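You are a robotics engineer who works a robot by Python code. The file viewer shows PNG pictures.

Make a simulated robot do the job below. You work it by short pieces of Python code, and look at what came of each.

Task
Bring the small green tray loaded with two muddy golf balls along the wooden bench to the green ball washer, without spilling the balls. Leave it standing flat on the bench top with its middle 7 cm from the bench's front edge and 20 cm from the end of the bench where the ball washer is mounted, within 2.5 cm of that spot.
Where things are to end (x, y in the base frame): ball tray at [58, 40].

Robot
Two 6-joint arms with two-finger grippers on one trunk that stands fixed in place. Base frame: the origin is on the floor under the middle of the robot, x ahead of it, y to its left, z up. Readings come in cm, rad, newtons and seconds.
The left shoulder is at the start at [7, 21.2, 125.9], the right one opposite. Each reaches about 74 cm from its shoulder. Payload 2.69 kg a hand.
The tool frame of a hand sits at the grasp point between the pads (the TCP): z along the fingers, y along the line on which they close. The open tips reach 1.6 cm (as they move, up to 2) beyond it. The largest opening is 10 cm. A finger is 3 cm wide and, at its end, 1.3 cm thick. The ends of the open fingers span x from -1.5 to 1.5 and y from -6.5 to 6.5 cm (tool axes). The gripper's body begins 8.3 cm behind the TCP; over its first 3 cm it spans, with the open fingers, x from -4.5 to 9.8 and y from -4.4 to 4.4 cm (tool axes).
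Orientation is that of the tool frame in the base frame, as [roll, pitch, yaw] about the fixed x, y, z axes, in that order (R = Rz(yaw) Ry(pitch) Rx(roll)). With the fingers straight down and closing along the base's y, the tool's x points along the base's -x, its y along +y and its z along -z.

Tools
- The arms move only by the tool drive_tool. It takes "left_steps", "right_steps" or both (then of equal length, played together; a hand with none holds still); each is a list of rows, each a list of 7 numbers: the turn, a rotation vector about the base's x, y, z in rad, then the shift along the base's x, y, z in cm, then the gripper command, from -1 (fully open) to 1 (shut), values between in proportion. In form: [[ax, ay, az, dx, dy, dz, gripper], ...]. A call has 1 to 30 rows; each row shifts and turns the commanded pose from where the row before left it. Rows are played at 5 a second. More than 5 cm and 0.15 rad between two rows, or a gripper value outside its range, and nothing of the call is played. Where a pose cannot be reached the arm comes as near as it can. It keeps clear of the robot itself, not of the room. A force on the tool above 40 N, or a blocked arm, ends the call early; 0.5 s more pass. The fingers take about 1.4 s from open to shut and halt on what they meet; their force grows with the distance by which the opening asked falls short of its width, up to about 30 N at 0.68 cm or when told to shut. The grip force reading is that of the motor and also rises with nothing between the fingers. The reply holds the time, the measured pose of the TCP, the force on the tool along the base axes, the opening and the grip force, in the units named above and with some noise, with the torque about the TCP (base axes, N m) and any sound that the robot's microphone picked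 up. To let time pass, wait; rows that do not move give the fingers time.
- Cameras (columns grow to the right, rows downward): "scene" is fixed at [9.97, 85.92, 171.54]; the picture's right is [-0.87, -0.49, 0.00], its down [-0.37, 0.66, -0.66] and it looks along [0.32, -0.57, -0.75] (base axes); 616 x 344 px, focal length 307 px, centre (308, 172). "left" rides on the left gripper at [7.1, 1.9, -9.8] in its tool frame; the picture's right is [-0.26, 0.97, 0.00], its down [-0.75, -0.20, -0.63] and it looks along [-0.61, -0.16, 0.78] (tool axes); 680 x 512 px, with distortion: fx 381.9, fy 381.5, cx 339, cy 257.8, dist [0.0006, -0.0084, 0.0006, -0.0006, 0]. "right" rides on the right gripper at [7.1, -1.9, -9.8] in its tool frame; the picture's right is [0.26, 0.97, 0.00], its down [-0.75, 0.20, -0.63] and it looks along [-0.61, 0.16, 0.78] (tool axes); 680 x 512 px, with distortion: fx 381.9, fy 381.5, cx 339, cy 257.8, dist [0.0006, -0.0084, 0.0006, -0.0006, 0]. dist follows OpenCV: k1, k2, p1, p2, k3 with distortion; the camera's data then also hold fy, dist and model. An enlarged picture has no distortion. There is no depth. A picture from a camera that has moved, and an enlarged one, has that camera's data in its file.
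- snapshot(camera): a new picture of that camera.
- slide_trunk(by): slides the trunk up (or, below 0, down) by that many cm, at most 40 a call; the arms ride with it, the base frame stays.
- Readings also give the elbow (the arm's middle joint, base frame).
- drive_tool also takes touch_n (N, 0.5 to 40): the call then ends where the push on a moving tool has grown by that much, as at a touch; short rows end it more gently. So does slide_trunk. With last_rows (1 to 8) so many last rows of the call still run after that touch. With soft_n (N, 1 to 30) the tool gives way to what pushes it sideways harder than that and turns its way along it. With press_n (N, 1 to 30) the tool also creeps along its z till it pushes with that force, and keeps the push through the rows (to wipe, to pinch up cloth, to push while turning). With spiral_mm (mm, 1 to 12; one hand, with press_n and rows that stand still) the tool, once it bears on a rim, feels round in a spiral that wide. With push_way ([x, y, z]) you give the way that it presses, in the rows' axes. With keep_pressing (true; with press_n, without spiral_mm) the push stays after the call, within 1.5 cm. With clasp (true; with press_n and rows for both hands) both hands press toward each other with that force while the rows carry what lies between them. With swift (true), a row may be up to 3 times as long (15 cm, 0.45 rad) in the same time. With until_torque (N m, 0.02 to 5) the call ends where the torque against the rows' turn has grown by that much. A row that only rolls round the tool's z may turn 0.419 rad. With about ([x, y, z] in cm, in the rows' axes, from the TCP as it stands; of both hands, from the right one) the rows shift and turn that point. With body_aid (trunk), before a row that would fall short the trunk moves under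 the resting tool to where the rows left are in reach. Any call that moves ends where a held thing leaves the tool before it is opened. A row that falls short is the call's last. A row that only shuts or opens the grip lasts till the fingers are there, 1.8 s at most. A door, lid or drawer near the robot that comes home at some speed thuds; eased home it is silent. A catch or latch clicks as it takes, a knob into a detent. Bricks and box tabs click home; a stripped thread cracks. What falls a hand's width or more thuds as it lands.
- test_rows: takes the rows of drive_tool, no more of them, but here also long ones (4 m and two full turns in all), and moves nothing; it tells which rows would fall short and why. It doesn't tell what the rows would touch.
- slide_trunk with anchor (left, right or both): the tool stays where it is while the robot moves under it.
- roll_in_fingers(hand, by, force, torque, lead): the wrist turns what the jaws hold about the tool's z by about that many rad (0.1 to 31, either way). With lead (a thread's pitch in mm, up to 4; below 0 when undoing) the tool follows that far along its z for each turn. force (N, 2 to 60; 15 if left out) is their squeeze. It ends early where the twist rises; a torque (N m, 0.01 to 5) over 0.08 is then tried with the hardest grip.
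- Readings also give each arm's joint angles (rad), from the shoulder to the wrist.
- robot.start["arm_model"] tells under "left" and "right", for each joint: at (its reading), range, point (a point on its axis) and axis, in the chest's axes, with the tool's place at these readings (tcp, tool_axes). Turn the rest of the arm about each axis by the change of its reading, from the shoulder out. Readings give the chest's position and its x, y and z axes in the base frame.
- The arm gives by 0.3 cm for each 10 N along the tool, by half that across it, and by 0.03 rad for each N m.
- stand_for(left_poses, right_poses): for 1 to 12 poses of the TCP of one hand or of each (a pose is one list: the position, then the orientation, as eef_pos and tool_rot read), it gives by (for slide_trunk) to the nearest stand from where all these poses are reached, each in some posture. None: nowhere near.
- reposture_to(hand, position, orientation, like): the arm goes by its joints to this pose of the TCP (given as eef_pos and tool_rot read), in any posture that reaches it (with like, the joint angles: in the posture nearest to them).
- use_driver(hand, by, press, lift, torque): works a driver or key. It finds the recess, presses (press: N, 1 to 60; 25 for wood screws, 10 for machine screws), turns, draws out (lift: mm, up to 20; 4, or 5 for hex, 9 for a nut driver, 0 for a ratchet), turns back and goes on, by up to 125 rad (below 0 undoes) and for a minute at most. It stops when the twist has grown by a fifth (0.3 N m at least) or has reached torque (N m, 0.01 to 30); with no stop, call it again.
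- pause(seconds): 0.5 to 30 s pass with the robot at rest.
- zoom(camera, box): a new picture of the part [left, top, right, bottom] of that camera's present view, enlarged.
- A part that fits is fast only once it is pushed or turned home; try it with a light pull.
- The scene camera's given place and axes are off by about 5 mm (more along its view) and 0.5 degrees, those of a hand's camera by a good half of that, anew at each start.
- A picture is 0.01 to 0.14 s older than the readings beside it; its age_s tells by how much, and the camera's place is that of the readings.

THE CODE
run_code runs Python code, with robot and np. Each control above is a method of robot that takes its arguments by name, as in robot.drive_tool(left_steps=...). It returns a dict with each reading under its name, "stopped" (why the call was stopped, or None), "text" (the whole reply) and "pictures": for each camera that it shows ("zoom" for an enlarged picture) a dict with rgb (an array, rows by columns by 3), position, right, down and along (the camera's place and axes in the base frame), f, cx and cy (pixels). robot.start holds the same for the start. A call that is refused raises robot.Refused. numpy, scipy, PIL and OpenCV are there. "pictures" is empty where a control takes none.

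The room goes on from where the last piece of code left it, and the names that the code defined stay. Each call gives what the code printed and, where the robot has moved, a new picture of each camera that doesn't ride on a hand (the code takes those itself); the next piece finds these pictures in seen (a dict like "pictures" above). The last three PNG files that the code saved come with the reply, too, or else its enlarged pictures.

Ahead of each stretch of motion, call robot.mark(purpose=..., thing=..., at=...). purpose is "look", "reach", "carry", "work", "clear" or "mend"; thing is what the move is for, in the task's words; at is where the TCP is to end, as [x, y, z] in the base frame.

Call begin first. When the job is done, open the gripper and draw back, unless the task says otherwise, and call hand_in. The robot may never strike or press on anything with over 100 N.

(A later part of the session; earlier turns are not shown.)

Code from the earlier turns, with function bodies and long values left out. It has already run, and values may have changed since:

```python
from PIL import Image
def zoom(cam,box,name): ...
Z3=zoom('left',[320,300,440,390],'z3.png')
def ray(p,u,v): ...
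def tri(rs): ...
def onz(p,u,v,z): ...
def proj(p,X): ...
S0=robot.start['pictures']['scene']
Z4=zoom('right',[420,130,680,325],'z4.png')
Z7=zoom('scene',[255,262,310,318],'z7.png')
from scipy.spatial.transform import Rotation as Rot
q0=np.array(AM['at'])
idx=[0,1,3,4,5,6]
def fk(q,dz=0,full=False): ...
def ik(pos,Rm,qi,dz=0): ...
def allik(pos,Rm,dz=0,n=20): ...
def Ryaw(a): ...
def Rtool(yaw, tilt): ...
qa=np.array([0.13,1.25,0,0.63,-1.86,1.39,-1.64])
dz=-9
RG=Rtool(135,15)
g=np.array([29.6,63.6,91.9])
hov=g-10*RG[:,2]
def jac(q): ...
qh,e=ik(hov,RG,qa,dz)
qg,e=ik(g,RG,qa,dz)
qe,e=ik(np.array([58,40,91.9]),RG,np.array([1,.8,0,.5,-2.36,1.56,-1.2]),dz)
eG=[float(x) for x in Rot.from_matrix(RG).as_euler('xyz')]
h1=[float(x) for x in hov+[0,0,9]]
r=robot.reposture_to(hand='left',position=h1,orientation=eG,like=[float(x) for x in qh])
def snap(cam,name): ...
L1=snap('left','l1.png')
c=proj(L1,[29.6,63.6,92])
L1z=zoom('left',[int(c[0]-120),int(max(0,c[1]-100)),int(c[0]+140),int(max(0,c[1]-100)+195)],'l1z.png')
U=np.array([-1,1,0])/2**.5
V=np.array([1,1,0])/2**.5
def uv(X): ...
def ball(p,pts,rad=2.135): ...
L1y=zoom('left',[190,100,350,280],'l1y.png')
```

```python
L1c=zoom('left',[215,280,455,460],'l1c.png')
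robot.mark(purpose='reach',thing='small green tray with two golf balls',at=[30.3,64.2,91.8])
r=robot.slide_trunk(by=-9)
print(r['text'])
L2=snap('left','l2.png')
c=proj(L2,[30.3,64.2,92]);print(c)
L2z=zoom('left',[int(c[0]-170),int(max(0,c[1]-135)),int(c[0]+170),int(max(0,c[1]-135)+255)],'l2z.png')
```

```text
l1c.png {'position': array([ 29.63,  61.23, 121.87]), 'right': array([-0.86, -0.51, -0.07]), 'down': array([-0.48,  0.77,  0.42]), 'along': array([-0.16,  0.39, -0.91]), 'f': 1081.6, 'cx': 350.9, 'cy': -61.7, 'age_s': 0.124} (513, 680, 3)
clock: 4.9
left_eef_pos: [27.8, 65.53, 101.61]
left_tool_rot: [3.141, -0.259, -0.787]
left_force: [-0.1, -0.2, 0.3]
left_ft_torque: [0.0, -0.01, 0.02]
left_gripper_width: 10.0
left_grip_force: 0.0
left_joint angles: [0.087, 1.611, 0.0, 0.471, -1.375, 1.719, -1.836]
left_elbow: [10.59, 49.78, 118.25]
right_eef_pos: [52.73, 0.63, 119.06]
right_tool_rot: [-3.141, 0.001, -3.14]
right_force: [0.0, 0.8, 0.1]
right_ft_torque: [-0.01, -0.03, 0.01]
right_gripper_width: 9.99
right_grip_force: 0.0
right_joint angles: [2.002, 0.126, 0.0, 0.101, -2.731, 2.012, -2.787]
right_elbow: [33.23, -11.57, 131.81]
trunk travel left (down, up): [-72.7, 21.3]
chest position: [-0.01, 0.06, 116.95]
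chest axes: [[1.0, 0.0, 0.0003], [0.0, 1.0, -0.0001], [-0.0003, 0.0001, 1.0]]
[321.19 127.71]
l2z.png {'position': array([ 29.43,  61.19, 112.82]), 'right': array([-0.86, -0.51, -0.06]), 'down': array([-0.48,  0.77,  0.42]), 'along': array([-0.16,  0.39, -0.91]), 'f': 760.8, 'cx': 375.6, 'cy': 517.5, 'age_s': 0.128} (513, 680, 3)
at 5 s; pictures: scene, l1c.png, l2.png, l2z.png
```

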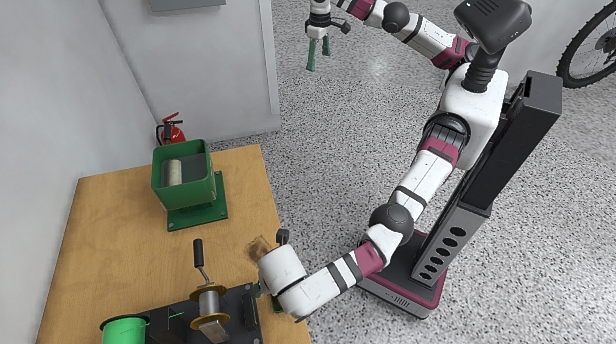

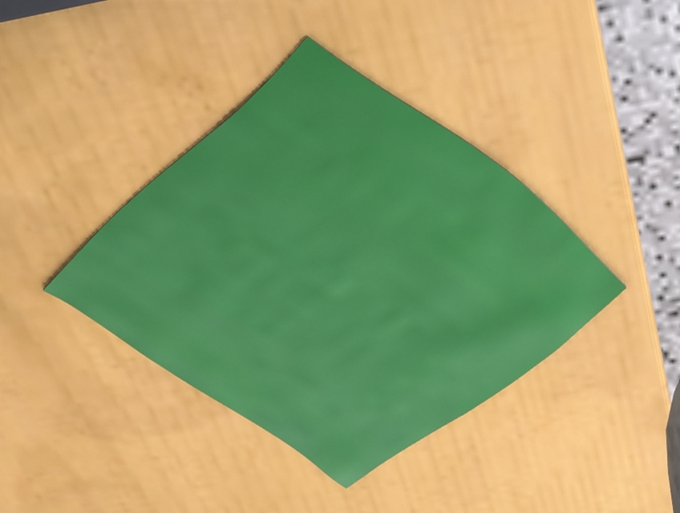

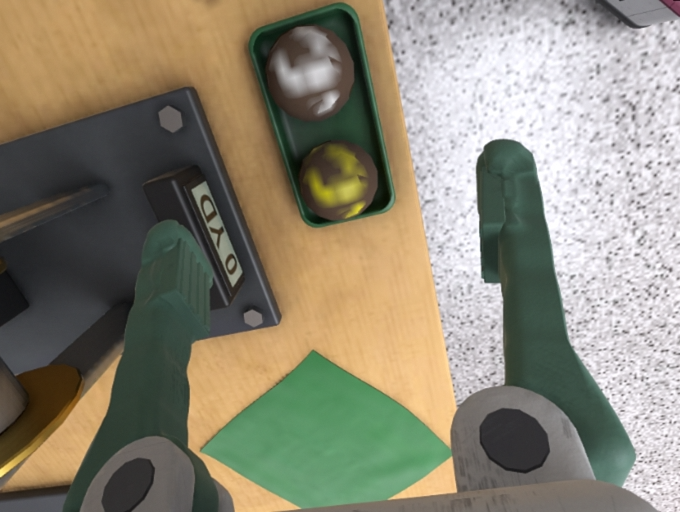

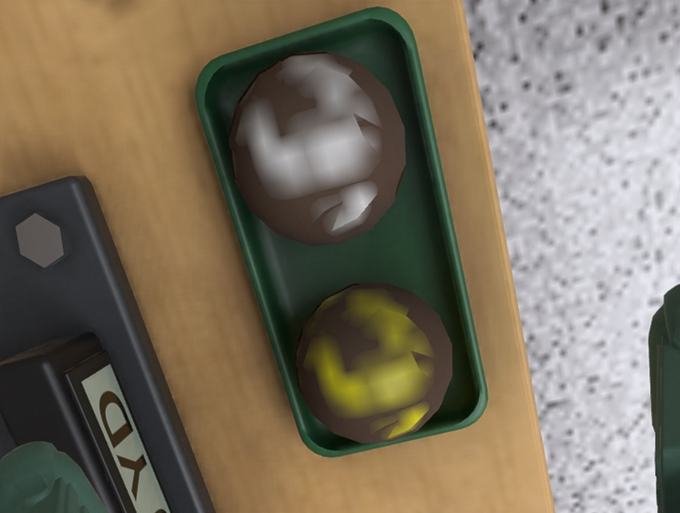

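```python
print('cloth',tri([ray(L1c,307,37),ray(L2,314,351)]),tri([ray(L1c,44,289),ray(L2,201,451)]))
for z in (89,89.5,90,90.5):
    print(z,np.linalg.norm(onz(L1c,626,288,z)-onz(L1c,44,289,z)),np.linalg.norm(onz(L2,452,453,z)-onz(L2,201,451,z)))
print('bolt',tri([ray(L1y,211,29),ray(L2z,39,240)]),tri([ray(L1y,365,466),ray(L2,252.5,317.5)]))
E1=dict(back=[(141,125),(228,445)],front=[(342,65),(411,405)],e1=[(160,87),(305,43)],e2=[(255,469),(390,437)])
E2=dict(back=[(196,95),(302,435)],front=[(413,35),(487,395)],e1=[(218,54),(372,8)],e2=[(330,457),(468,428)])
for z in (91,91.5,92,92.5,93):
    for p,E in ((L1z,E1),(L2z,E2)):
        m={n:np.mean([uv(onz(p,*q,z)) for q in pts],0) for n,pts in E.items()}
        print(z,'w',round(m['back'][1]-m['front'][1],2),'l',round(m['e2'][0]-m['e1'][0],2),'c',round((m['e2'][0]+m['e1'][0])/2,2),round((m['back'][1]+m['front'][1])/2,2))
print([[uv(onz(L2z,*q,92.2)) for q in pts] for pts in E2.values()])
print(uv(ball(L2z,[(230,148),(406,145),(310,52),(328,246),(380,78),(260,219)])),uv(ball(L2z,[(297,365),(453,355),(365,283),(380,444),(425,303),(322,420)])))
print('edge',uv(onz(L2z,465,5,90)),uv(onz(L2z,553,508,90)))
import cv2
# plane height from the wood grain
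def ortho(p,z,ur,vr,res=0.04):
    uu,vv=np.meshgrid(np.arange(*ur,res),np.arange(*vr,res))
    X=uu[...,None]*U+vv[...,None]*V+np.array([0,0,z])-p['position']
    d=X@p['along']
    return cv2.remap(p['rgb'],(p['cx']+p['f']*(X@p['right'])/d).astype('f4'),(p['cy']+p.get('fy',p['f'])*(X@p['down'])/d).astype('f4'),cv2.INTER_LINEAR)
Image.fromarray(np.vstack([ortho(L1,90,(12,58),(60,78)),ortho(L2,90,(12,58),(60,78))])).save('o.png')
```

```text
cloth (array([23.02, 79.34, 89.15]), [0.21, 0.21]) (array([26.19, 95.71, 88.74]), [0.19, 0.19])
89 23.094327608202608 22.806405373567806
89.5 22.743029652495242 22.327681499227587
90 22.391731696787865 21.848957624887376
90.5 22.040433741080502 21.370233750547165
bolt (array([38.53, 68.86, 89.12]), [0.01, 0.01]) (array([28.36, 78.54, 89.88]), [0.11, 0.11])
91 w 5.77 l 10.9 c 24.07 66.96
91 w 5.65 l 10.93 c 24.12 66.64
91.5 w 5.68 l 10.73 c 24.04 66.92
91.5 w 5.52 l 10.68 c 24.08 66.58
92 w 5.58 l 10.55 c 24.02 66.87
92 w 5.39 l 10.43 c 24.04 66.52
92.5 w 5.49 l 10.37 c 23.99 66.83
92.5 w 5.26 l 10.18 c 24.01 66.46
93 w 5.4 l 10.2 c 23.96 66.79
93 w 5.13 l 9.93 c 23.97 66.4
[[array([19.5 , 69.17, 92.2 ]), array([28.34, 69.16, 92.2 ])], [array([19.65, 63.83, 92.2 ]), array([28.41, 63.82, 92.2 ])], [array([18.83, 68.37, 92.2 ]), array([18.9 , 64.62, 92.2 ])], [array([29.16, 68.56, 92.2 ]), array([29.22, 64.52, 92.2 ])]]
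[21.48 66.61 92.37] [26.88 66.61 92.15]
edge [19.07 62.4  90.  ] [33.22 62.45 90.  ]
at 5 s; pictures: o.png
```

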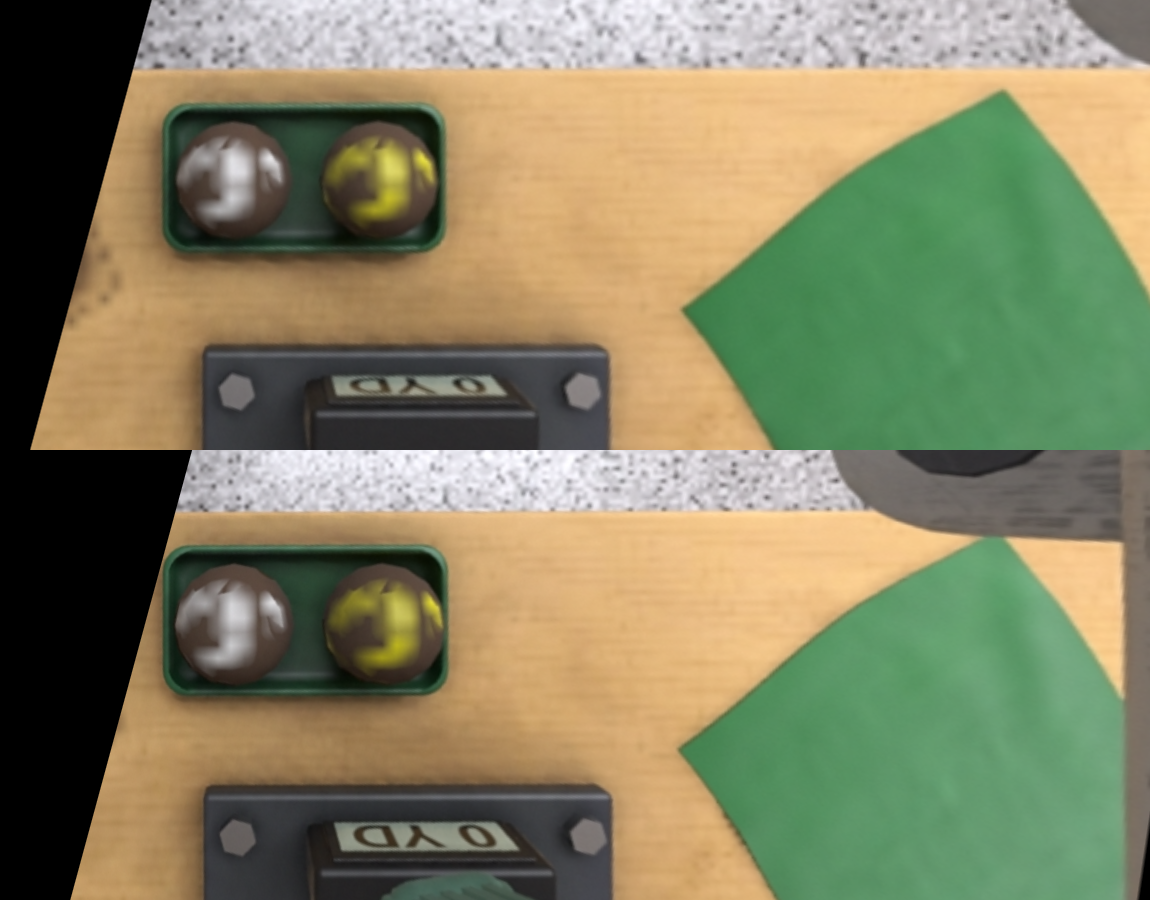

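```python
for k in range(3):
    r=robot.snapshot(camera='left');print({k:v for k,v in r.items() if k in('left_eef_pos','left_tool_rot','clock')},r['pictures']['left']['position'])
print(r['text'])
def boost(im,gam=0.5): return (255*(im/255.)**gam).astype('u1')
Image.fromarray(boost(Z7['rgb'][10:334,180:430])).resize((750,972),Image.BICUBIC).save('b1.png')
Image.fromarray(boost(L2z['rgb'][0:480,170:520])).resize((700,960),Image.BICUBIC).save('b2.png')
g=24.05*U+66.6*V+[0,0,92.5];print(g)
cur=np.array([27.8,65.53,101.61])
d=g-cur
rows=[[0,0,0,*d,-.6],[0,0,0,0,0,3,0],[0,0,0,58-g[0],40-g[1],0,0],[0,0,0,0,0,-3.3,0],[0,0,0,*(-12*RG[:,2]),-1]]
print(robot.test_rows(left_steps=[[float(x) for x in w] for w in rows])['text'])
```

```text
{} [ 29.43  61.19 112.82]
{} [ 29.43  61.19 112.82]
{} [ 29.43  61.19 112.82]
taken
[30.09 64.1  92.5 ]
every row is in reach
at 5 s; pictures: scene, b1.png, b2.png
```

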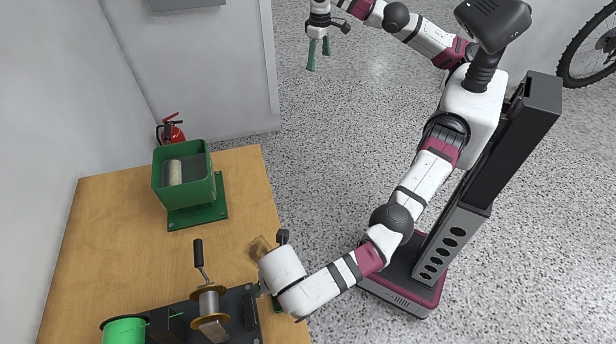

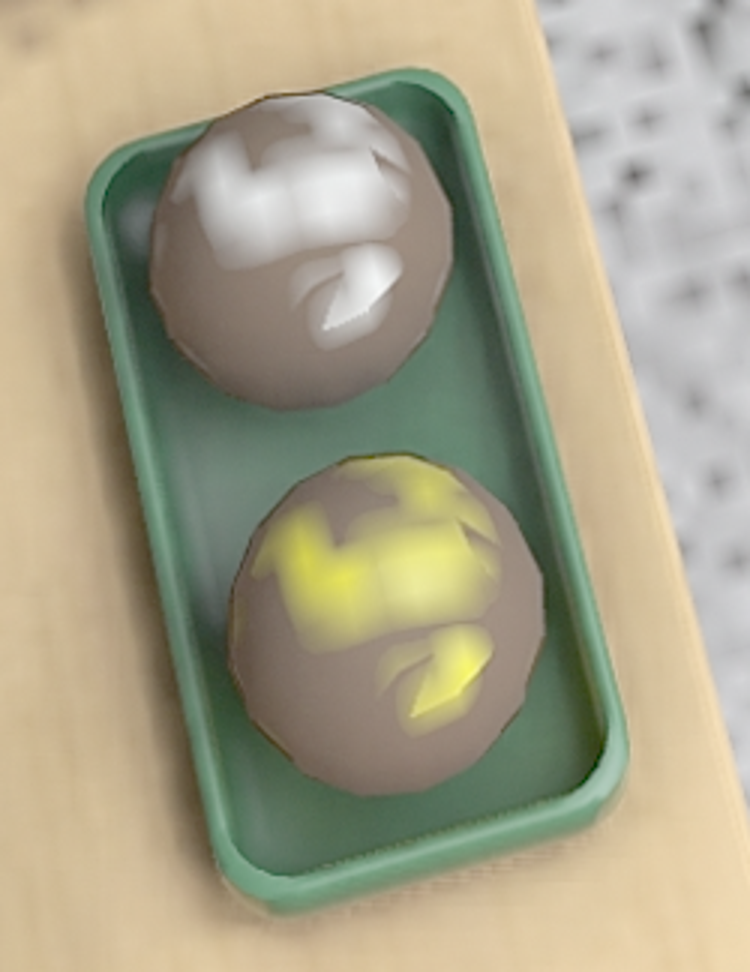

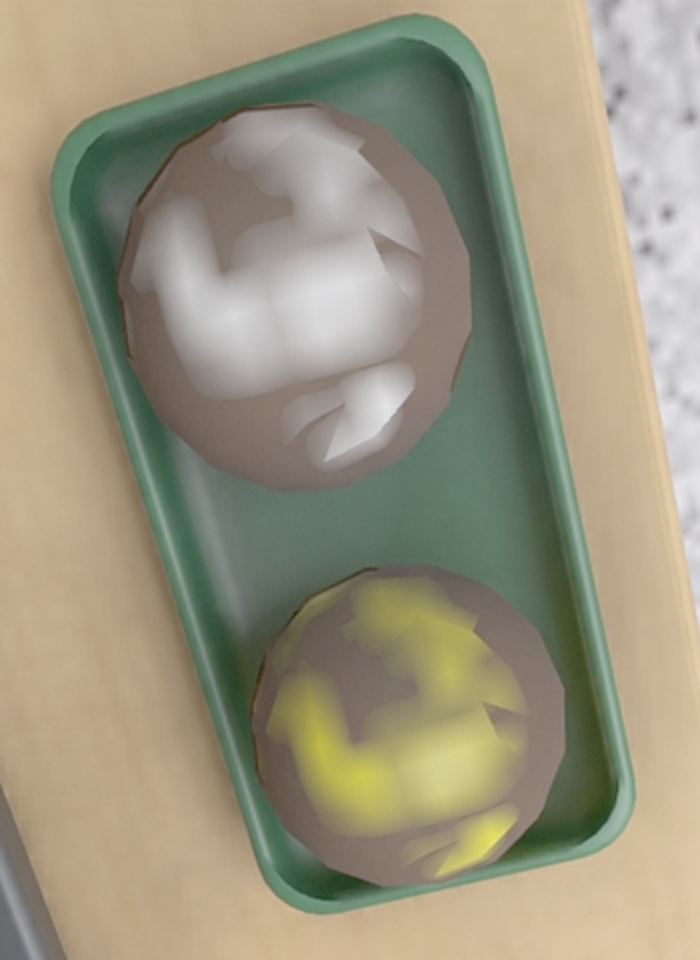

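```python
b1=lambda x,y:(x/3+180,y/3+10)
b2=lambda x,y:(x/2+170,y/2)
for z in (90.8,91.2,91.6,92):
    s=np.mean([uv(onz(Z7,*b1(*q),z))[0] for q in [(300,885),(570,808),(140,143),(380,79)]])-np.mean([uv(onz(Z7,*b1(*q),92.25))[0] for q in [(302,251),(387,625)]])
    h=np.mean([uv(onz(L2z,*b2(*q),z))[0] for q in [(130,106),(380,30),(340,903),(580,851)]])-24.18
    print(z,round(s,2),round(h,2))
for tilt in (4,6,8,10):
    for pos in ([58,40,92],[58,40,95],[57,41,102]):
        q,e=ik(np.array(pos),Rtool(135,tilt),qe,-9);print(tilt,pos,q,round(e,2),jac(q))
F1=zoom('scene',[285,25,355,80],'f1.png')
F2=zoom('left',[420,120,620,300],'f2.png')
F3=zoom('left',[90,205,270,350],'f3.png')
Rn=Rot.from_euler('xyz',[3.141,-0.259,-0.787]).as_matrix()
tc=F2['position']-Rn@[7.1,1.9,-9.8]
for F,n,sg in ((F2,'f2.png',1),(F3,'f3.png',-1)):
    im=F['rgb'].copy()
    for zz,col in ((0,(255,0,0)),(1.6,(255,255,0))):
        pts=np.array([proj(F,tc+Rn@[x,sg*y,zz]) for x,y in ((-1.5,5),(1.5,5),(1.5,6.5),(-1.5,6.5))])
        cv2.polylines(im,[pts.astype('i4')],True,col,1)
    Image.fromarray(im).save(n)
```

```text
90.8 -0.15 -0.06
91.2 -0.0 -0.09
91.6 0.15 -0.13
92 0.3 -0.16
4 [58, 40, 92] [ 1.18  0.74  0.    0.23 -2.64  1.55 -1.24] 0.0 (np.float64(-0.639), np.float64(0.056))
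4 [58, 40, 95] [ 1.18  0.77  0.    0.33 -2.63  1.65 -1.21] 0.0 (np.float64(-1.068), np.float64(0.096))
4 [57, 41, 102] [ 1.25  0.84  0.    0.44 -2.63  1.84 -1.2 ] 0.0 (np.float64(-1.464), np.float64(0.141))
6 [58, 40, 92] [ 1.12  0.76  0.    0.31 -2.58  1.57 -1.22] 0.0 (np.float64(-1.054), np.float64(0.094))
6 [58, 40, 95] [ 1.15  0.78  0.    0.38 -2.58  1.66 -1.2 ] 0.0 (np.float64(-1.341), np.float64(0.122))
6 [57, 41, 102] [ 1.22  0.86  0.    0.48 -2.58  1.84 -1.19] 0.0 (np.float64(-1.624), np.float64(0.158))
8 [58, 40, 92] [ 1.09  0.77  0.    0.37 -2.53  1.58 -1.22] 0.0 (np.float64(-1.318), np.float64(0.12))
8 [58, 40, 95] [ 1.11  0.79  0.    0.43 -2.53  1.66 -1.19] 0.0 (np.float64(-1.544), np.float64(0.143))
8 [57, 41, 102] [ 1.19  0.87  0.    0.51 -2.53  1.84 -1.18] 0.0 (np.float64(-1.757), np.float64(0.173))
10 [58, 40, 92] [ 1.05  0.78  0.    0.41 -2.48  1.58 -1.21] 0.0 (np.float64(-1.513), np.float64(0.139))
10 [58, 40, 95] [ 1.08  0.8   0.    0.46 -2.48  1.66 -1.19] 0.0 (np.float64(-1.704), np.float64(0.16))
10 [57, 41, 102] [ 1.17  0.88  0.    0.54 -2.47  1.83 -1.17] 0.0 (np.float64(-1.868), np.float64(0.186))
f1.png {'position': array([  9.97,  85.92, 171.54]), 'right': array([-0.87, -0.49,  0.  ]), 'down': array([-0.37,  0.66, -0.66]), 'along': array([ 0.32, -0.57, -0.75]), 'f': 1919.5, 'cx': 232.9, 'cy': 919.4, 'age_s': 0.106} (344, 616, 3)
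f2.png {'position': array([ 29.43,  61.19, 112.82]), 'right': array([-0.86, -0.51, -0.06]), 'down': array([-0.48,  0.77,  0.42]), 'along': array([-0.16,  0.39, -0.91]), 'f': 1082.5, 'cx': -175.4, 'cy': 393.3, 'age_s': 0.128} (513, 680, 3)
f3.png {'position': array([ 29.43,  61.19, 112.82]), 'right': array([-0.86, -0.51, -0.06]), 'down': array([-0.48,  0.77,  0.42]), 'along': array([-0.16,  0.39, -0.91]), 'f': 1349.4, 'cx': 901.9, 'cy': 187.1, 'age_s': 0.128} (513, 680, 3)
at 5 s; pictures: f1.png, f2.png, f3.png
```

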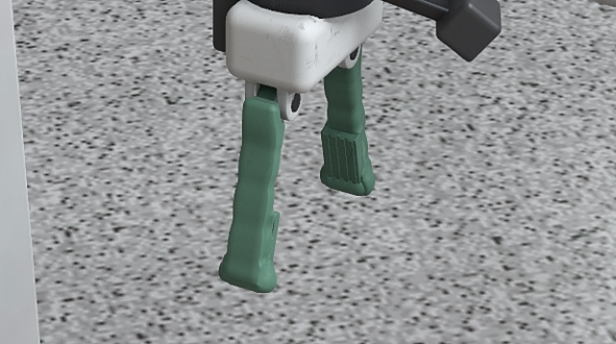

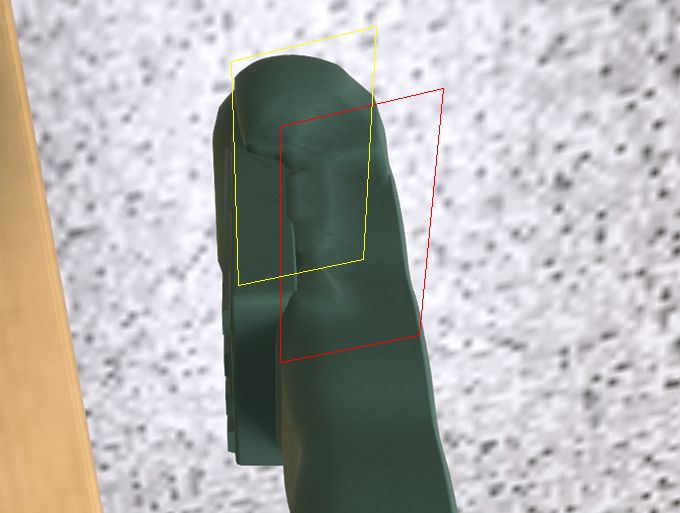

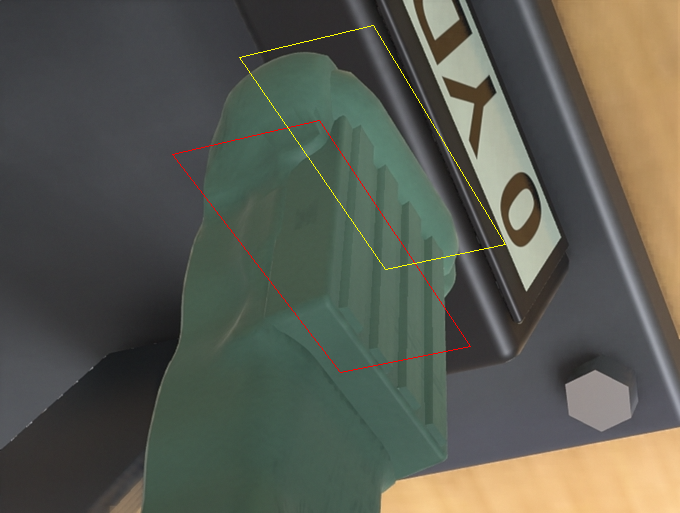

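```python
def ease(n):
    s=np.linspace(0,1,n+1);return np.diff((1-np.cos(np.pi*s))/2)
def mk(dp,rv,n,g0,g1=None,w=None):
    w=ease(n) if w is None else w
    g1=g0 if g1 is None else g1
    return [[float(x) for x in (*(np.array(rv)*k),*(np.array(dp)*k),g1)] for i,k in enumerate(w)]
RG2=Rtool(135,7)
rv=Rot.from_matrix(RG2@RG.T).as_rotvec()
t1=24.3*U+66.4*V+[0,0,93.8]
cur=np.array([27.8,65.5,101.58])
robot.mark(purpose='reach',thing='small green tray with two golf balls',at=[float(t1[0]),float(t1[1]),92.1])
r=robot.drive_tool(left_steps=mk(t1-cur,rv,7,-0.44))
print(t1,r['text'])
L3=snap('left','l3.png');print(L3['position'])
```

```text
[29.77 64.13 93.8 ] clock: 6.6
left_eef_pos: [29.71, 64.08, 93.77]
left_tool_rot: [-3.139, -0.124, -0.788]
left_force: [0.6, 0.3, 0.9]
left_ft_torque: [-0.01, -0.04, 0.0]
left_gripper_width: 7.18
left_grip_force: 0.1
left_joint angles: [0.051, 1.482, 0.0, 0.688, -1.541, 1.541, -1.655]
left_elbow: [10.43, 49.78, 114.77]
right_eef_pos: [52.66, 0.73, 118.93]
right_tool_rot: [-3.139, -0.002, -3.14]
right_force: [0.7, -0.3, 0.4]
right_ft_torque: [-0.01, 0.01, 0.01]
right_gripper_width: 9.99
right_grip_force: 0.0
right_joint angles: [2.002, 0.126, 0.0, 0.098, -2.731, 2.012, -2.789]
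right_elbow: [33.23, -11.57, 131.81]
left joints allow a turn about the tool's z of: [1.222, -4.538]
trunk travel left (down, up): [-72.7, 21.3]
chest position: [0.0, -0.05, 116.92]
chest axes: [[1.0, 0.0, -0.0004], [0.0, 1.0, -0.0003], [0.0004, 0.0003, 1.0]]
[ 32.51  58.69 104.4 ]
at 7 s; pictures: scene, l3.png
```

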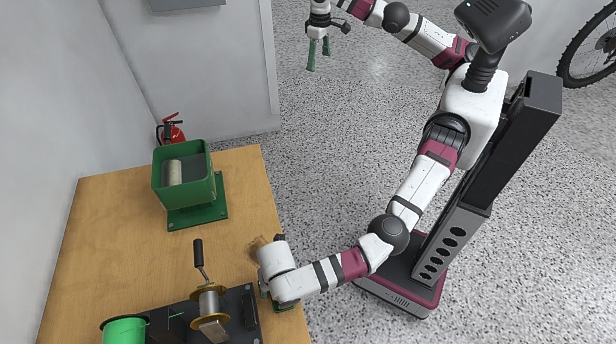

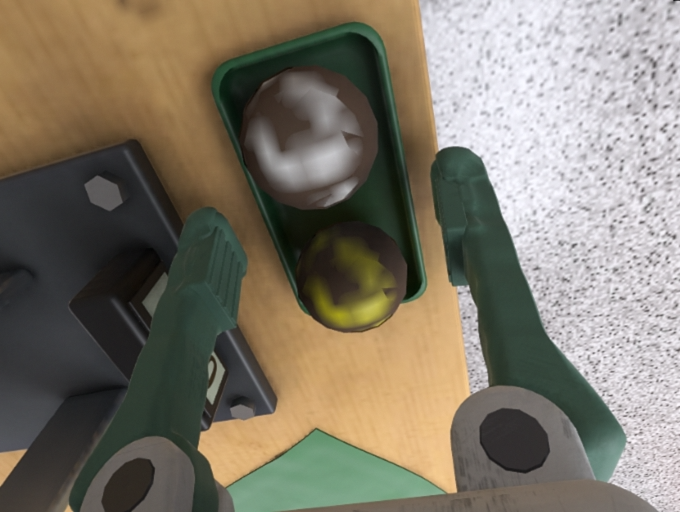

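```python
E3=dict(back=[(212,88),(297,300)],front=[(385,48),(427,283)],e1=[(230,58),(350,22)])
for z in (90.5,91,91.5,92):
    m={n:np.mean([uv(onz(L3,*q,z)) for q in pts],0) for n,pts in E3.items()}
    m2={n:np.mean([uv(onz(L2z,*q,z)) for q in pts],0) for n,pts in E2.items()}
    print(z,m,'w',m['back'][1]-m['front'][1],m2['back'][1]-m2['front'][1],m2['e1'])
print(uv(ball(L3,[(241,138),(379,132),(302,66),(315,209),(358,88),(265,192)])),uv(ball(L3,[(296,278),(408,272),(348,222),(355,332)])))
print('cloth',tri([ray(L1c,307,37),ray(L2,314,351),ray(L3,317,429)]),tri([ray(L2,314,351),ray(L3,317,429)]))
print('bolt',tri([ray(L1y,211,29),ray(L2z,39,240),ray(L3,103,192)]),tri([ray(L1y,365,466),ray(L2,252.5,317.5),ray(L3,242,412)]))
print('plate',uv(onz(L3,140,146,90.3)),uv(onz(L3,276,400,90.3)))
F4=zoom('left',[160,100,500,355],'f4.png')
Image.fromarray(boost(F4['rgb'],.6)).resize((1360,1026),Image.BICUBIC).save('f4.png')
```

```text
90.5 {'back': array([23.94, 69.68, 90.5 ]), 'front': array([24.31, 63.75, 90.5 ]), 'e1': array([18.57, 66.67, 90.5 ])} w 5.9303101758680015 5.782256214855522 [18.57 66.69 90.5 ]
91 {'back': array([23.74, 69.49, 91.  ]), 'front': array([24.11, 63.78, 91.  ]), 'e1': array([18.57, 66.59, 91.  ])} w 5.716989665944695 5.6527253856697115 [18.65 66.63 91.  ]
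91.5 {'back': array([23.55, 69.31, 91.5 ]), 'front': array([23.9, 63.8, 91.5]), 'e1': array([18.57, 66.51, 91.5 ])} w 5.503669156021381 5.523194556483858 [18.74 66.57 91.5 ]
92 {'back': array([23.35, 69.12, 92.  ]), 'front': array([23.69, 63.83, 92.  ]), 'e1': array([18.57, 66.43, 92.  ])} w 5.290348646098067 5.3936637272980406 [18.83 66.52 92.  ]
[21.38 66.61 92.29] [26.76 66.61 92.24]
cloth (array([23.08, 79.01, 89.62]), [0.26, 0.16, 0.1]) (array([23.  , 78.89, 89.67]), [0.03, 0.03])
bolt (array([37.96, 68.4 , 90.87]), [0.11, 0.13, 0.04]) (array([28.37, 77.69, 91.2 ]), [0.19, 0.14, 0.1])
plate [20.41 73.23 90.3 ] [35.48 73.28 90.3 ]
f4.png {'position': array([ 32.51,  58.69, 104.4 ]), 'right': array([-0.86, -0.5 , -0.03]), 'down': array([-0.44,  0.72,  0.53]), 'along': array([-0.24,  0.48, -0.85]), 'f': 762.8, 'cx': 357.5, 'cy': 317.4, 'age_s': 0.126} (513, 680, 3)
at 7 s; pictures: f4.png
```

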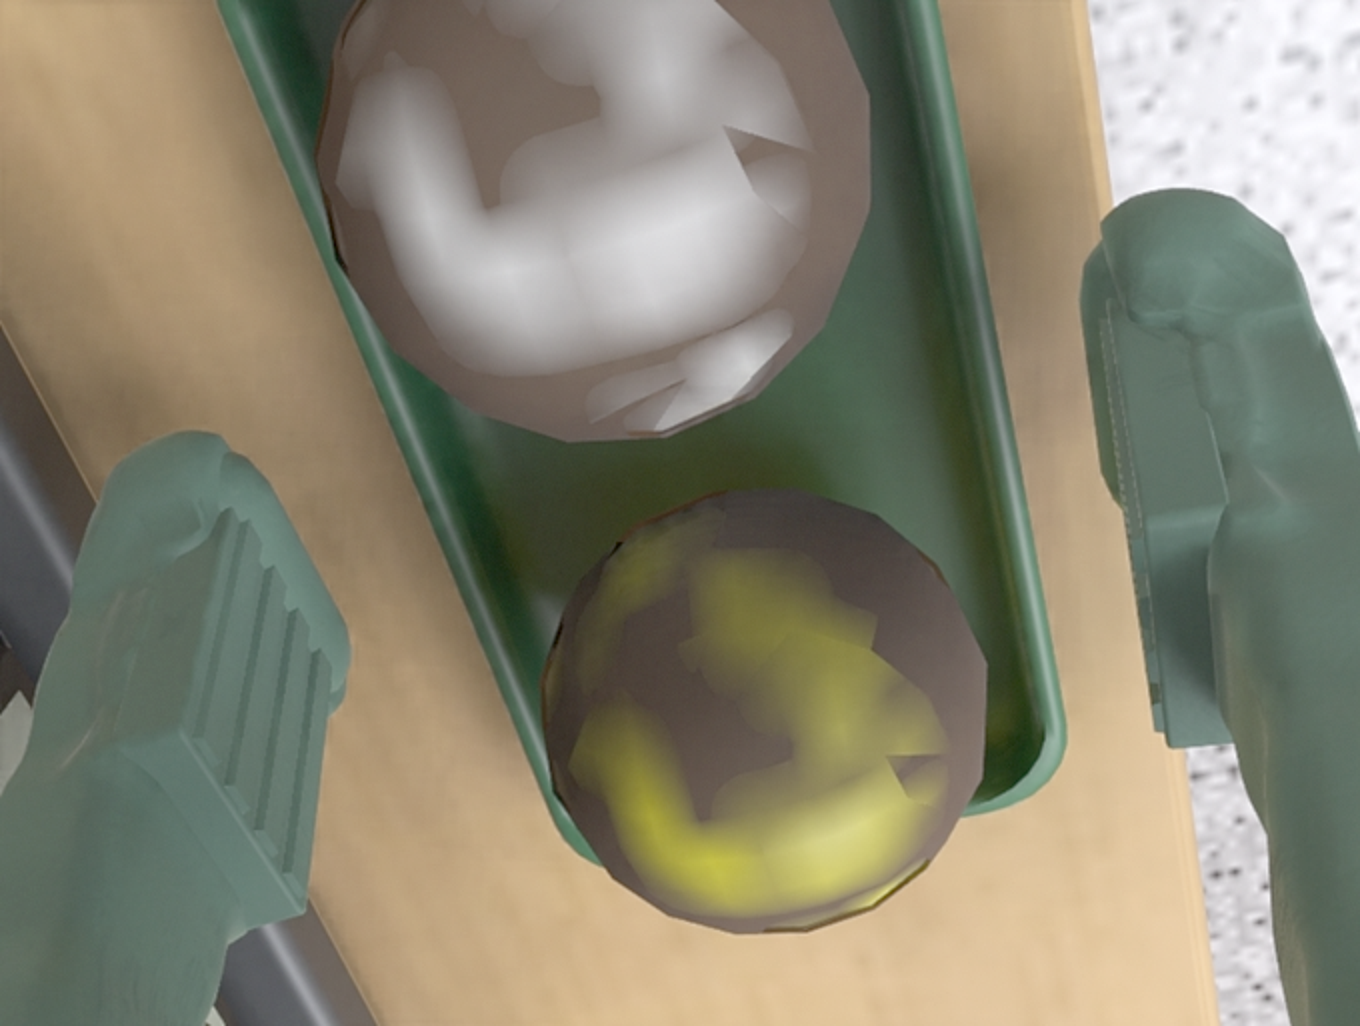

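```python
r=robot.drive_tool(left_steps=mk([0.1,0,-1.65],[0,0,0],4,-0.44,w=[.3,.3,.25,.15]),touch_n=2.5)
print(r['stopped']);print('\n'.join(l for l in r['text'].split('\n') if not l.startswith(('right','chest'))))
def show(r): print(r['stopped']);print('\n'.join(l for l in r['text'].split('\n') if not l.startswith(('right','chest'))))
L4=snap('left','l4.png')
```

```text
None
clock: 7.8
left_eef_pos: [29.86, 64.09, 92.08]
left_tool_rot: [-3.14, -0.126, -0.789]
left_force: [0.6, -0.3, 0.3]
left_ft_torque: [-0.01, 0.0, 0.01]
left_gripper_width: 7.18
left_grip_force: 0.0
left_joint angles: [0.065, 1.445, 0.0, 0.67, -1.573, 1.52, -1.669]
left_elbow: [10.67, 49.64, 113.21]
left joints allow a turn about the tool's z of: [1.222, -4.538]
trunk travel left (down, up): [-72.7, 21.3]
at 8 s; pictures: scene, l4.png
```

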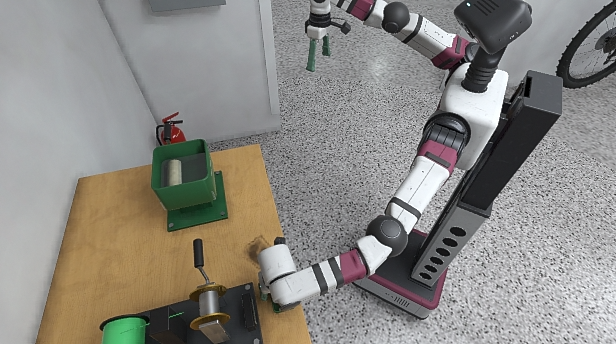

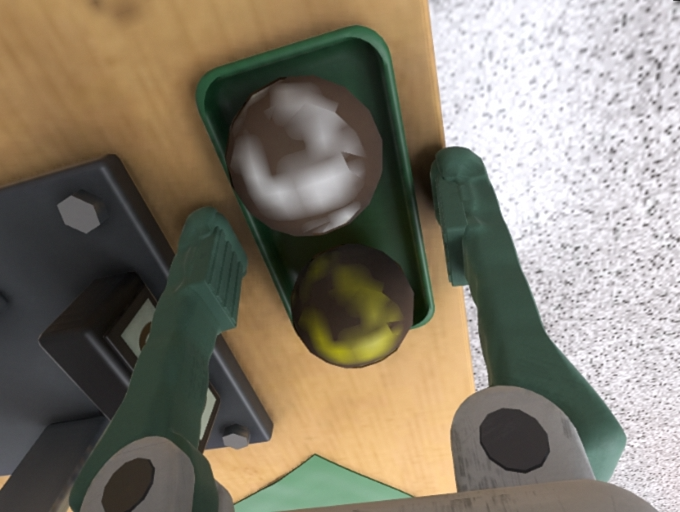

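```python
r=robot.drive_tool(left_steps=[[0,0,0,0,0,0,c] for c in (-0.24,-0.1,0.03,0.03)])
show(r)
L5=snap('left','l5.png')
F5=zoom('left',[160,120,500,375],'f5.png')
Image.fromarray(boost(F5['rgb'],.6)).resize((1360,1026),Image.BICUBIC).save('f5.png')
```

```text
None
clock: 9.6
left_eef_pos: [29.87, 64.05, 92.09]
left_tool_rot: [-3.14, -0.126, -0.789]
left_force: [0.8, 0.0, 0.2]
left_mean force: [-0.16, 0.13, 0.05]
left_ft_torque: [0.01, 0.04, -0.03]
left_gripper_width: 5.79
left_grip_force: 27.9
left_joint angles: [0.068, 1.443, 0.0, 0.667, -1.574, 1.522, -1.67]
left_elbow: [10.78, 49.8, 113.75]
left joints allow a turn about the tool's z of: [1.222, -4.538]
trunk travel left (down, up): [-72.7, 21.3]
f5.png {'position': array([ 32.56,  58.56, 102.74]), 'right': array([-0.87, -0.5 , -0.03]), 'down': array([-0.44,  0.72,  0.53]), 'along': array([-0.24,  0.47, -0.85]), 'f': 762.9, 'cx': 357.6, 'cy': 277.4, 'age_s': 0.132} (513, 680, 3)
at 10 s; pictures: scene, l5.png, f5.png
```

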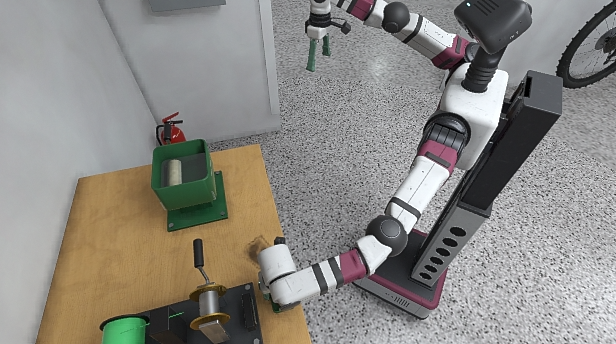

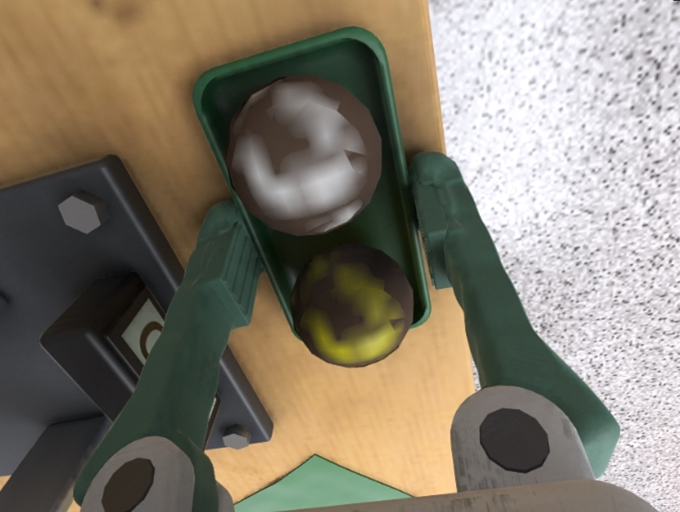

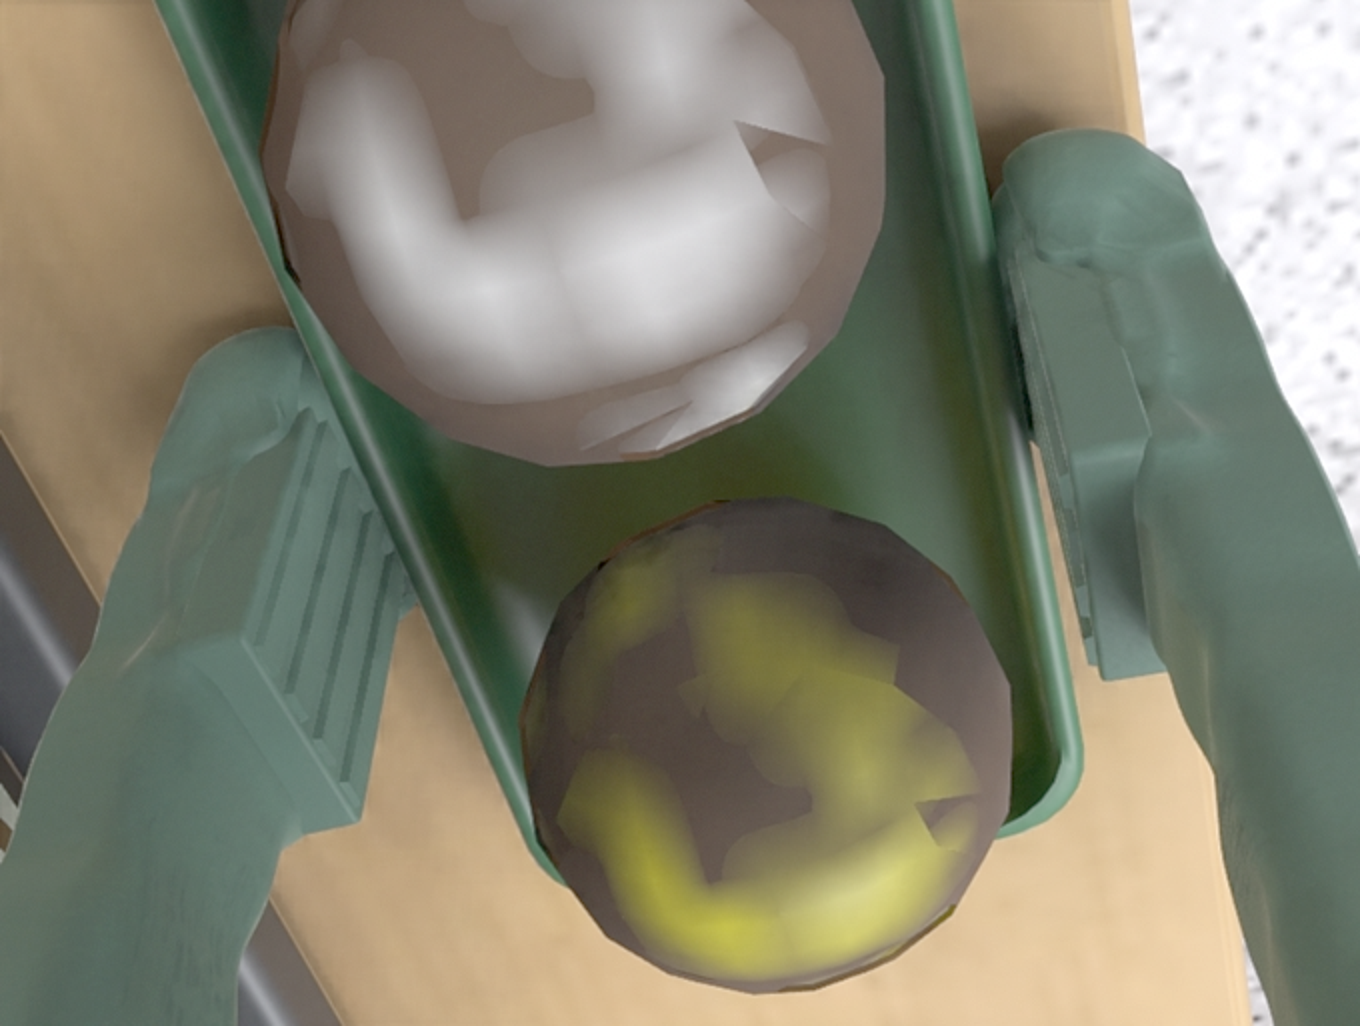

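```python
goal=np.array([57.83,40.17,92.1])
robot.mark(purpose='carry',thing='small green tray with two golf balls',at=[float(x) for x in goal])
r=robot.drive_tool(left_steps=mk([0.4,-0.2,2.6],[0,0,0],5,0.03))
show(r)
L6=snap('left','l6.png')
for z in (95,100,105): print(uv(onz(S0,199,253,z)))
print(robot.test_rows(left_steps=[[0,0,0,27.56,-23.7,0,0.03],[0,0,0,0,0,-3,0.03]])['text'])
```

```text
None
clock: 10.9
left_eef_pos: [30.32, 63.95, 94.66]
left_tool_rot: [-3.14, -0.126, -0.79]
left_force: [1.3, -0.7, -1.3]
left_ft_torque: [0.0, -0.02, 0.03]
left_gripper_width: 5.79
left_grip_force: 27.8
left_joint angles: [0.073, 1.494, 0.0, 0.691, -1.548, 1.564, -1.644]
left_elbow: [10.97, 49.7, 115.03]
left joints allow a turn about the tool's z of: [1.222, -4.538]
trunk travel left (down, up): [-72.7, 21.3]
[ 9.18 85.84 95.  ]
[ 12.08  84.66 100.  ]
[ 14.99  83.49 105.  ]
every row is in reach
at 11 s; pictures: scene, l6.png
```

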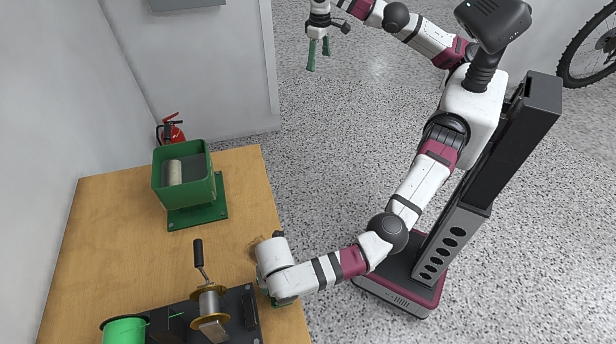

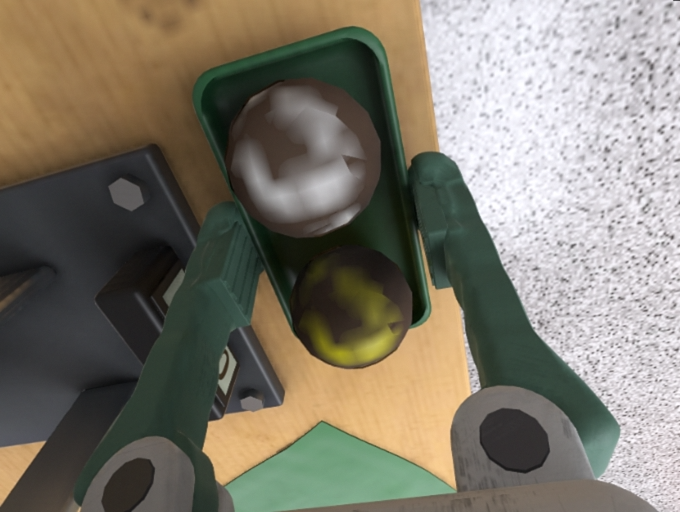

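```python
cur=np.array([30.29,63.92,94.68])
rows=mk([goal[0]-cur[0],goal[1]-cur[1],0],[0,0,0],22,0.03)
for i,k in enumerate(ease(7)): rows[15+i][5]=float(-1.2*k)
r=robot.drive_tool(left_steps=rows)
show(r)
L7=snap('left','l7.png')
Z9=zoom('scene',[190,125,330,225],'z9.png')
```

```text
None
clock: 15.6
left_eef_pos: [57.85, 40.14, 93.44]
left_tool_rot: [3.141, -0.124, -0.789]
left_force: [0.6, 0.5, -1.4]
left_ft_torque: [0.03, 0.04, -0.02]
left_gripper_width: 5.79
left_grip_force: 28.1
left_joint angles: [1.091, 0.778, 0.0, 0.424, -2.538, 1.639, -1.196]
left_elbow: [32.6, 36.19, 113.09]
left joints allow a turn about the tool's z of: [1.745, -4.189]
trunk travel left (down, up): [-72.7, 21.3]
z9.png {'position': array([  9.97,  85.92, 171.54]), 'right': array([-0.87, -0.49,  0.  ]), 'down': array([-0.37,  0.66, -0.66]), 'along': array([ 0.32, -0.57, -0.75]), 'f': 1055.7, 'cx': 473.1, 'cy': 161.7, 'age_s': 0.121} (344, 616, 3)
at 16 s; pictures: scene, l7.png, z9.png
```

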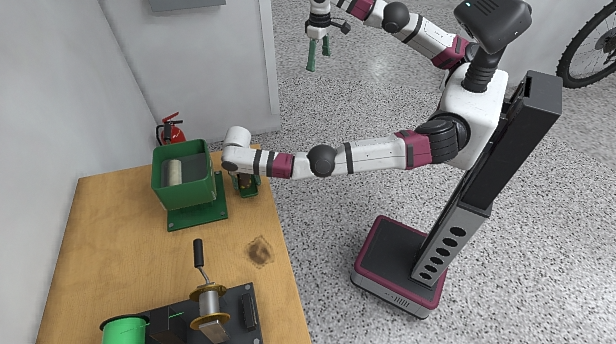

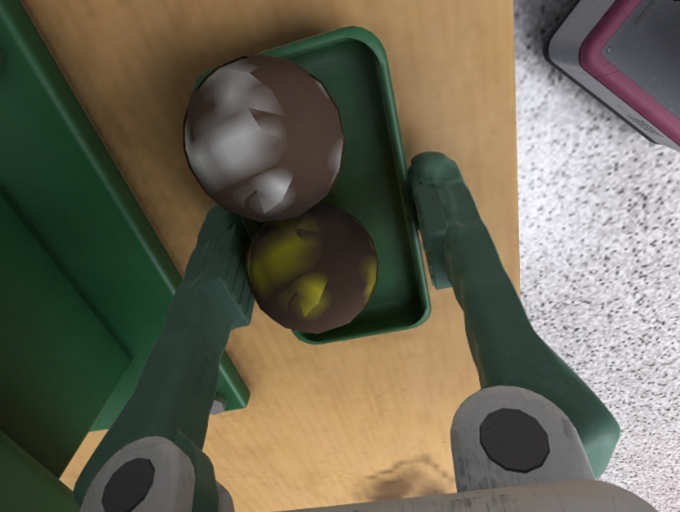

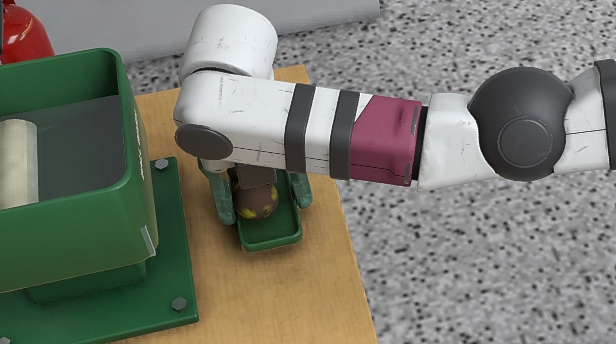

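```python
print(uv(ball(L7,[(183,138),(344,140),(255,55),(272,221)])),uv(ball(L7,[(247,268),(378,265),(315,334),(350,214)])))
e=np.mean([uv(onz(L7,514,10,90)),uv(onz(L7,520,300,90))],0)
zr=91.3+1.35
tv=np.mean([uv(onz(L7,*q,zr))[1] for q in [(194,100),(293,332),(387,55),(430,308)]])
print('edge',e,'tray v',tv,tv-e[1])
if abs(tv-e[1]-7)<0.7:
    r=robot.drive_tool(left_steps=[[0,0,0,0,0,d,0.03] for d in (-.3,-.4,-.3,-.2,-.12,-.1,-.1,-.08)],touch_n=2.5)
    show(r)
    L8=snap('left','l8.png')
```

```text
[-16.08  70.31  93.58] [-11.84  70.25  93.61]
edge [-11.46  62.53  90.  ] tray v 69.440561112012 6.906041828640369
stopped in row 8 (left hand): the force on the tool changed by as much as was asked; the commanded pose now lies on the row's line, as far along as the tool got
clock: 17.8
left_eef_pos: [57.72, 40.28, 92.13]
left_tool_rot: [3.141, -0.126, -0.787]
left_force: [0.0, -0.4, -1.7]
left_ft_torque: [0.0, 0.01, 0.0]
left_gripper_width: 5.79
left_grip_force: 27.9
left_joint angles: [1.082, 0.768, 0.0, 0.391, -2.538, 1.6, -1.21]
left_elbow: [32.48, 36.18, 112.25]
left joints allow a turn about the tool's z of: [1.745, -4.189]
trunk travel left (down, up): [-72.8, 21.2]
stopped in row 8 (left hand): the force on the tool changed by as much as was asked; the commanded pose now lies on the row's line, as far along as the tool got
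at 18 s; pictures: scene, l8.png
```

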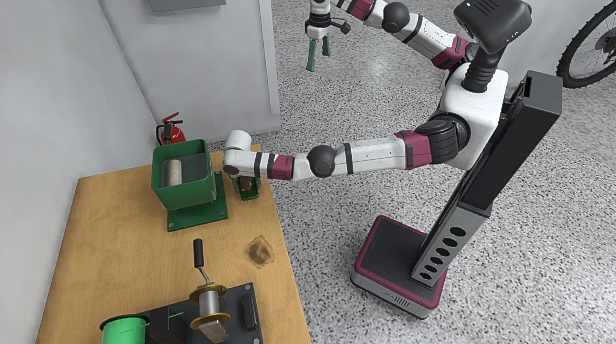

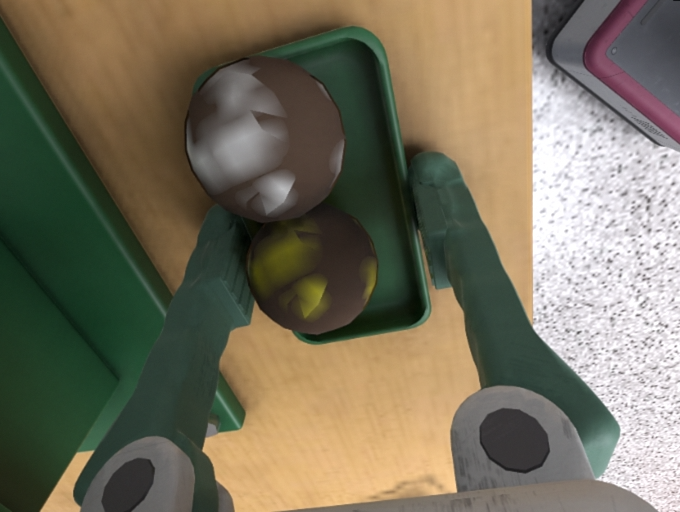

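```python
steps=[(0,0.6),(0,1.5),(0,2.2),(0.5,2.4),(1.7,2.0),(2.6,1.4),(2.6,0.7),(1.8,0.2),(0.8,0)]
rows=[[0,0,0,float(-b*V[0]),float(-b*V[1]),h,-0.62] for b,h in steps]
t=robot.test_rows(left_steps=rows)['text'];print(t)
end=np.array([57.72,40.28,92.13])+np.sum(rows,0)[3:6]
robot.mark(purpose='clear',thing='small green tray with two golf balls',at=[float(x) for x in end])
r=robot.drive_tool(left_steps=[[0,0,0,0,0,0,c] for c in (-0.25,-0.62)])
show(r)
if 'every row' in t and r['left_gripper_width']>7.7:
    r=robot.drive_tool(left_steps=rows);show(r)
L9=snap('left','l9.png')
Z10=zoom('scene',[190,125,330,225],'z10.png')
```

```text
left hand would fall short: row 7, 8, 9 (row 7: joint 5 at its end (1 is at the shoulder); short by 2.9 cm and 0.0 rad; the last pose is in reach with the trunk moved by 10.0 cm; with body_aid the robot looks for a place from which the rows are in reach)
None
clock: 18.9
left_eef_pos: [57.7, 40.1, 92.11]
left_tool_rot: [-3.14, -0.126, -0.789]
left_force: [-0.2, 0.6, -0.5]
left_mean force: [-0.02, -0.23, -0.45]
left_ft_torque: [0.04, 0.01, 0.02]
left_gripper_width: 8.1
left_grip_force: 0.1
left_joint angles: [1.082, 0.766, 0.0, 0.393, -2.539, 1.599, -1.208]
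left_elbow: [32.69, 36.14, 112.45]
left joints allow a turn about the tool's z of: [1.745, -4.189]
trunk travel left (down, up): [-72.8, 21.2]
z10.png {'position': array([  9.97,  85.92, 171.54]), 'right': array([-0.87, -0.49,  0.  ]), 'down': array([-0.37,  0.66, -0.66]), 'along': array([ 0.32, -0.57, -0.75]), 'f': 1055.7, 'cx': 473.1, 'cy': 161.7, 'age_s': 0.119} (344, 616, 3)
at 19 s; pictures: scene, l9.png, z10.png
```

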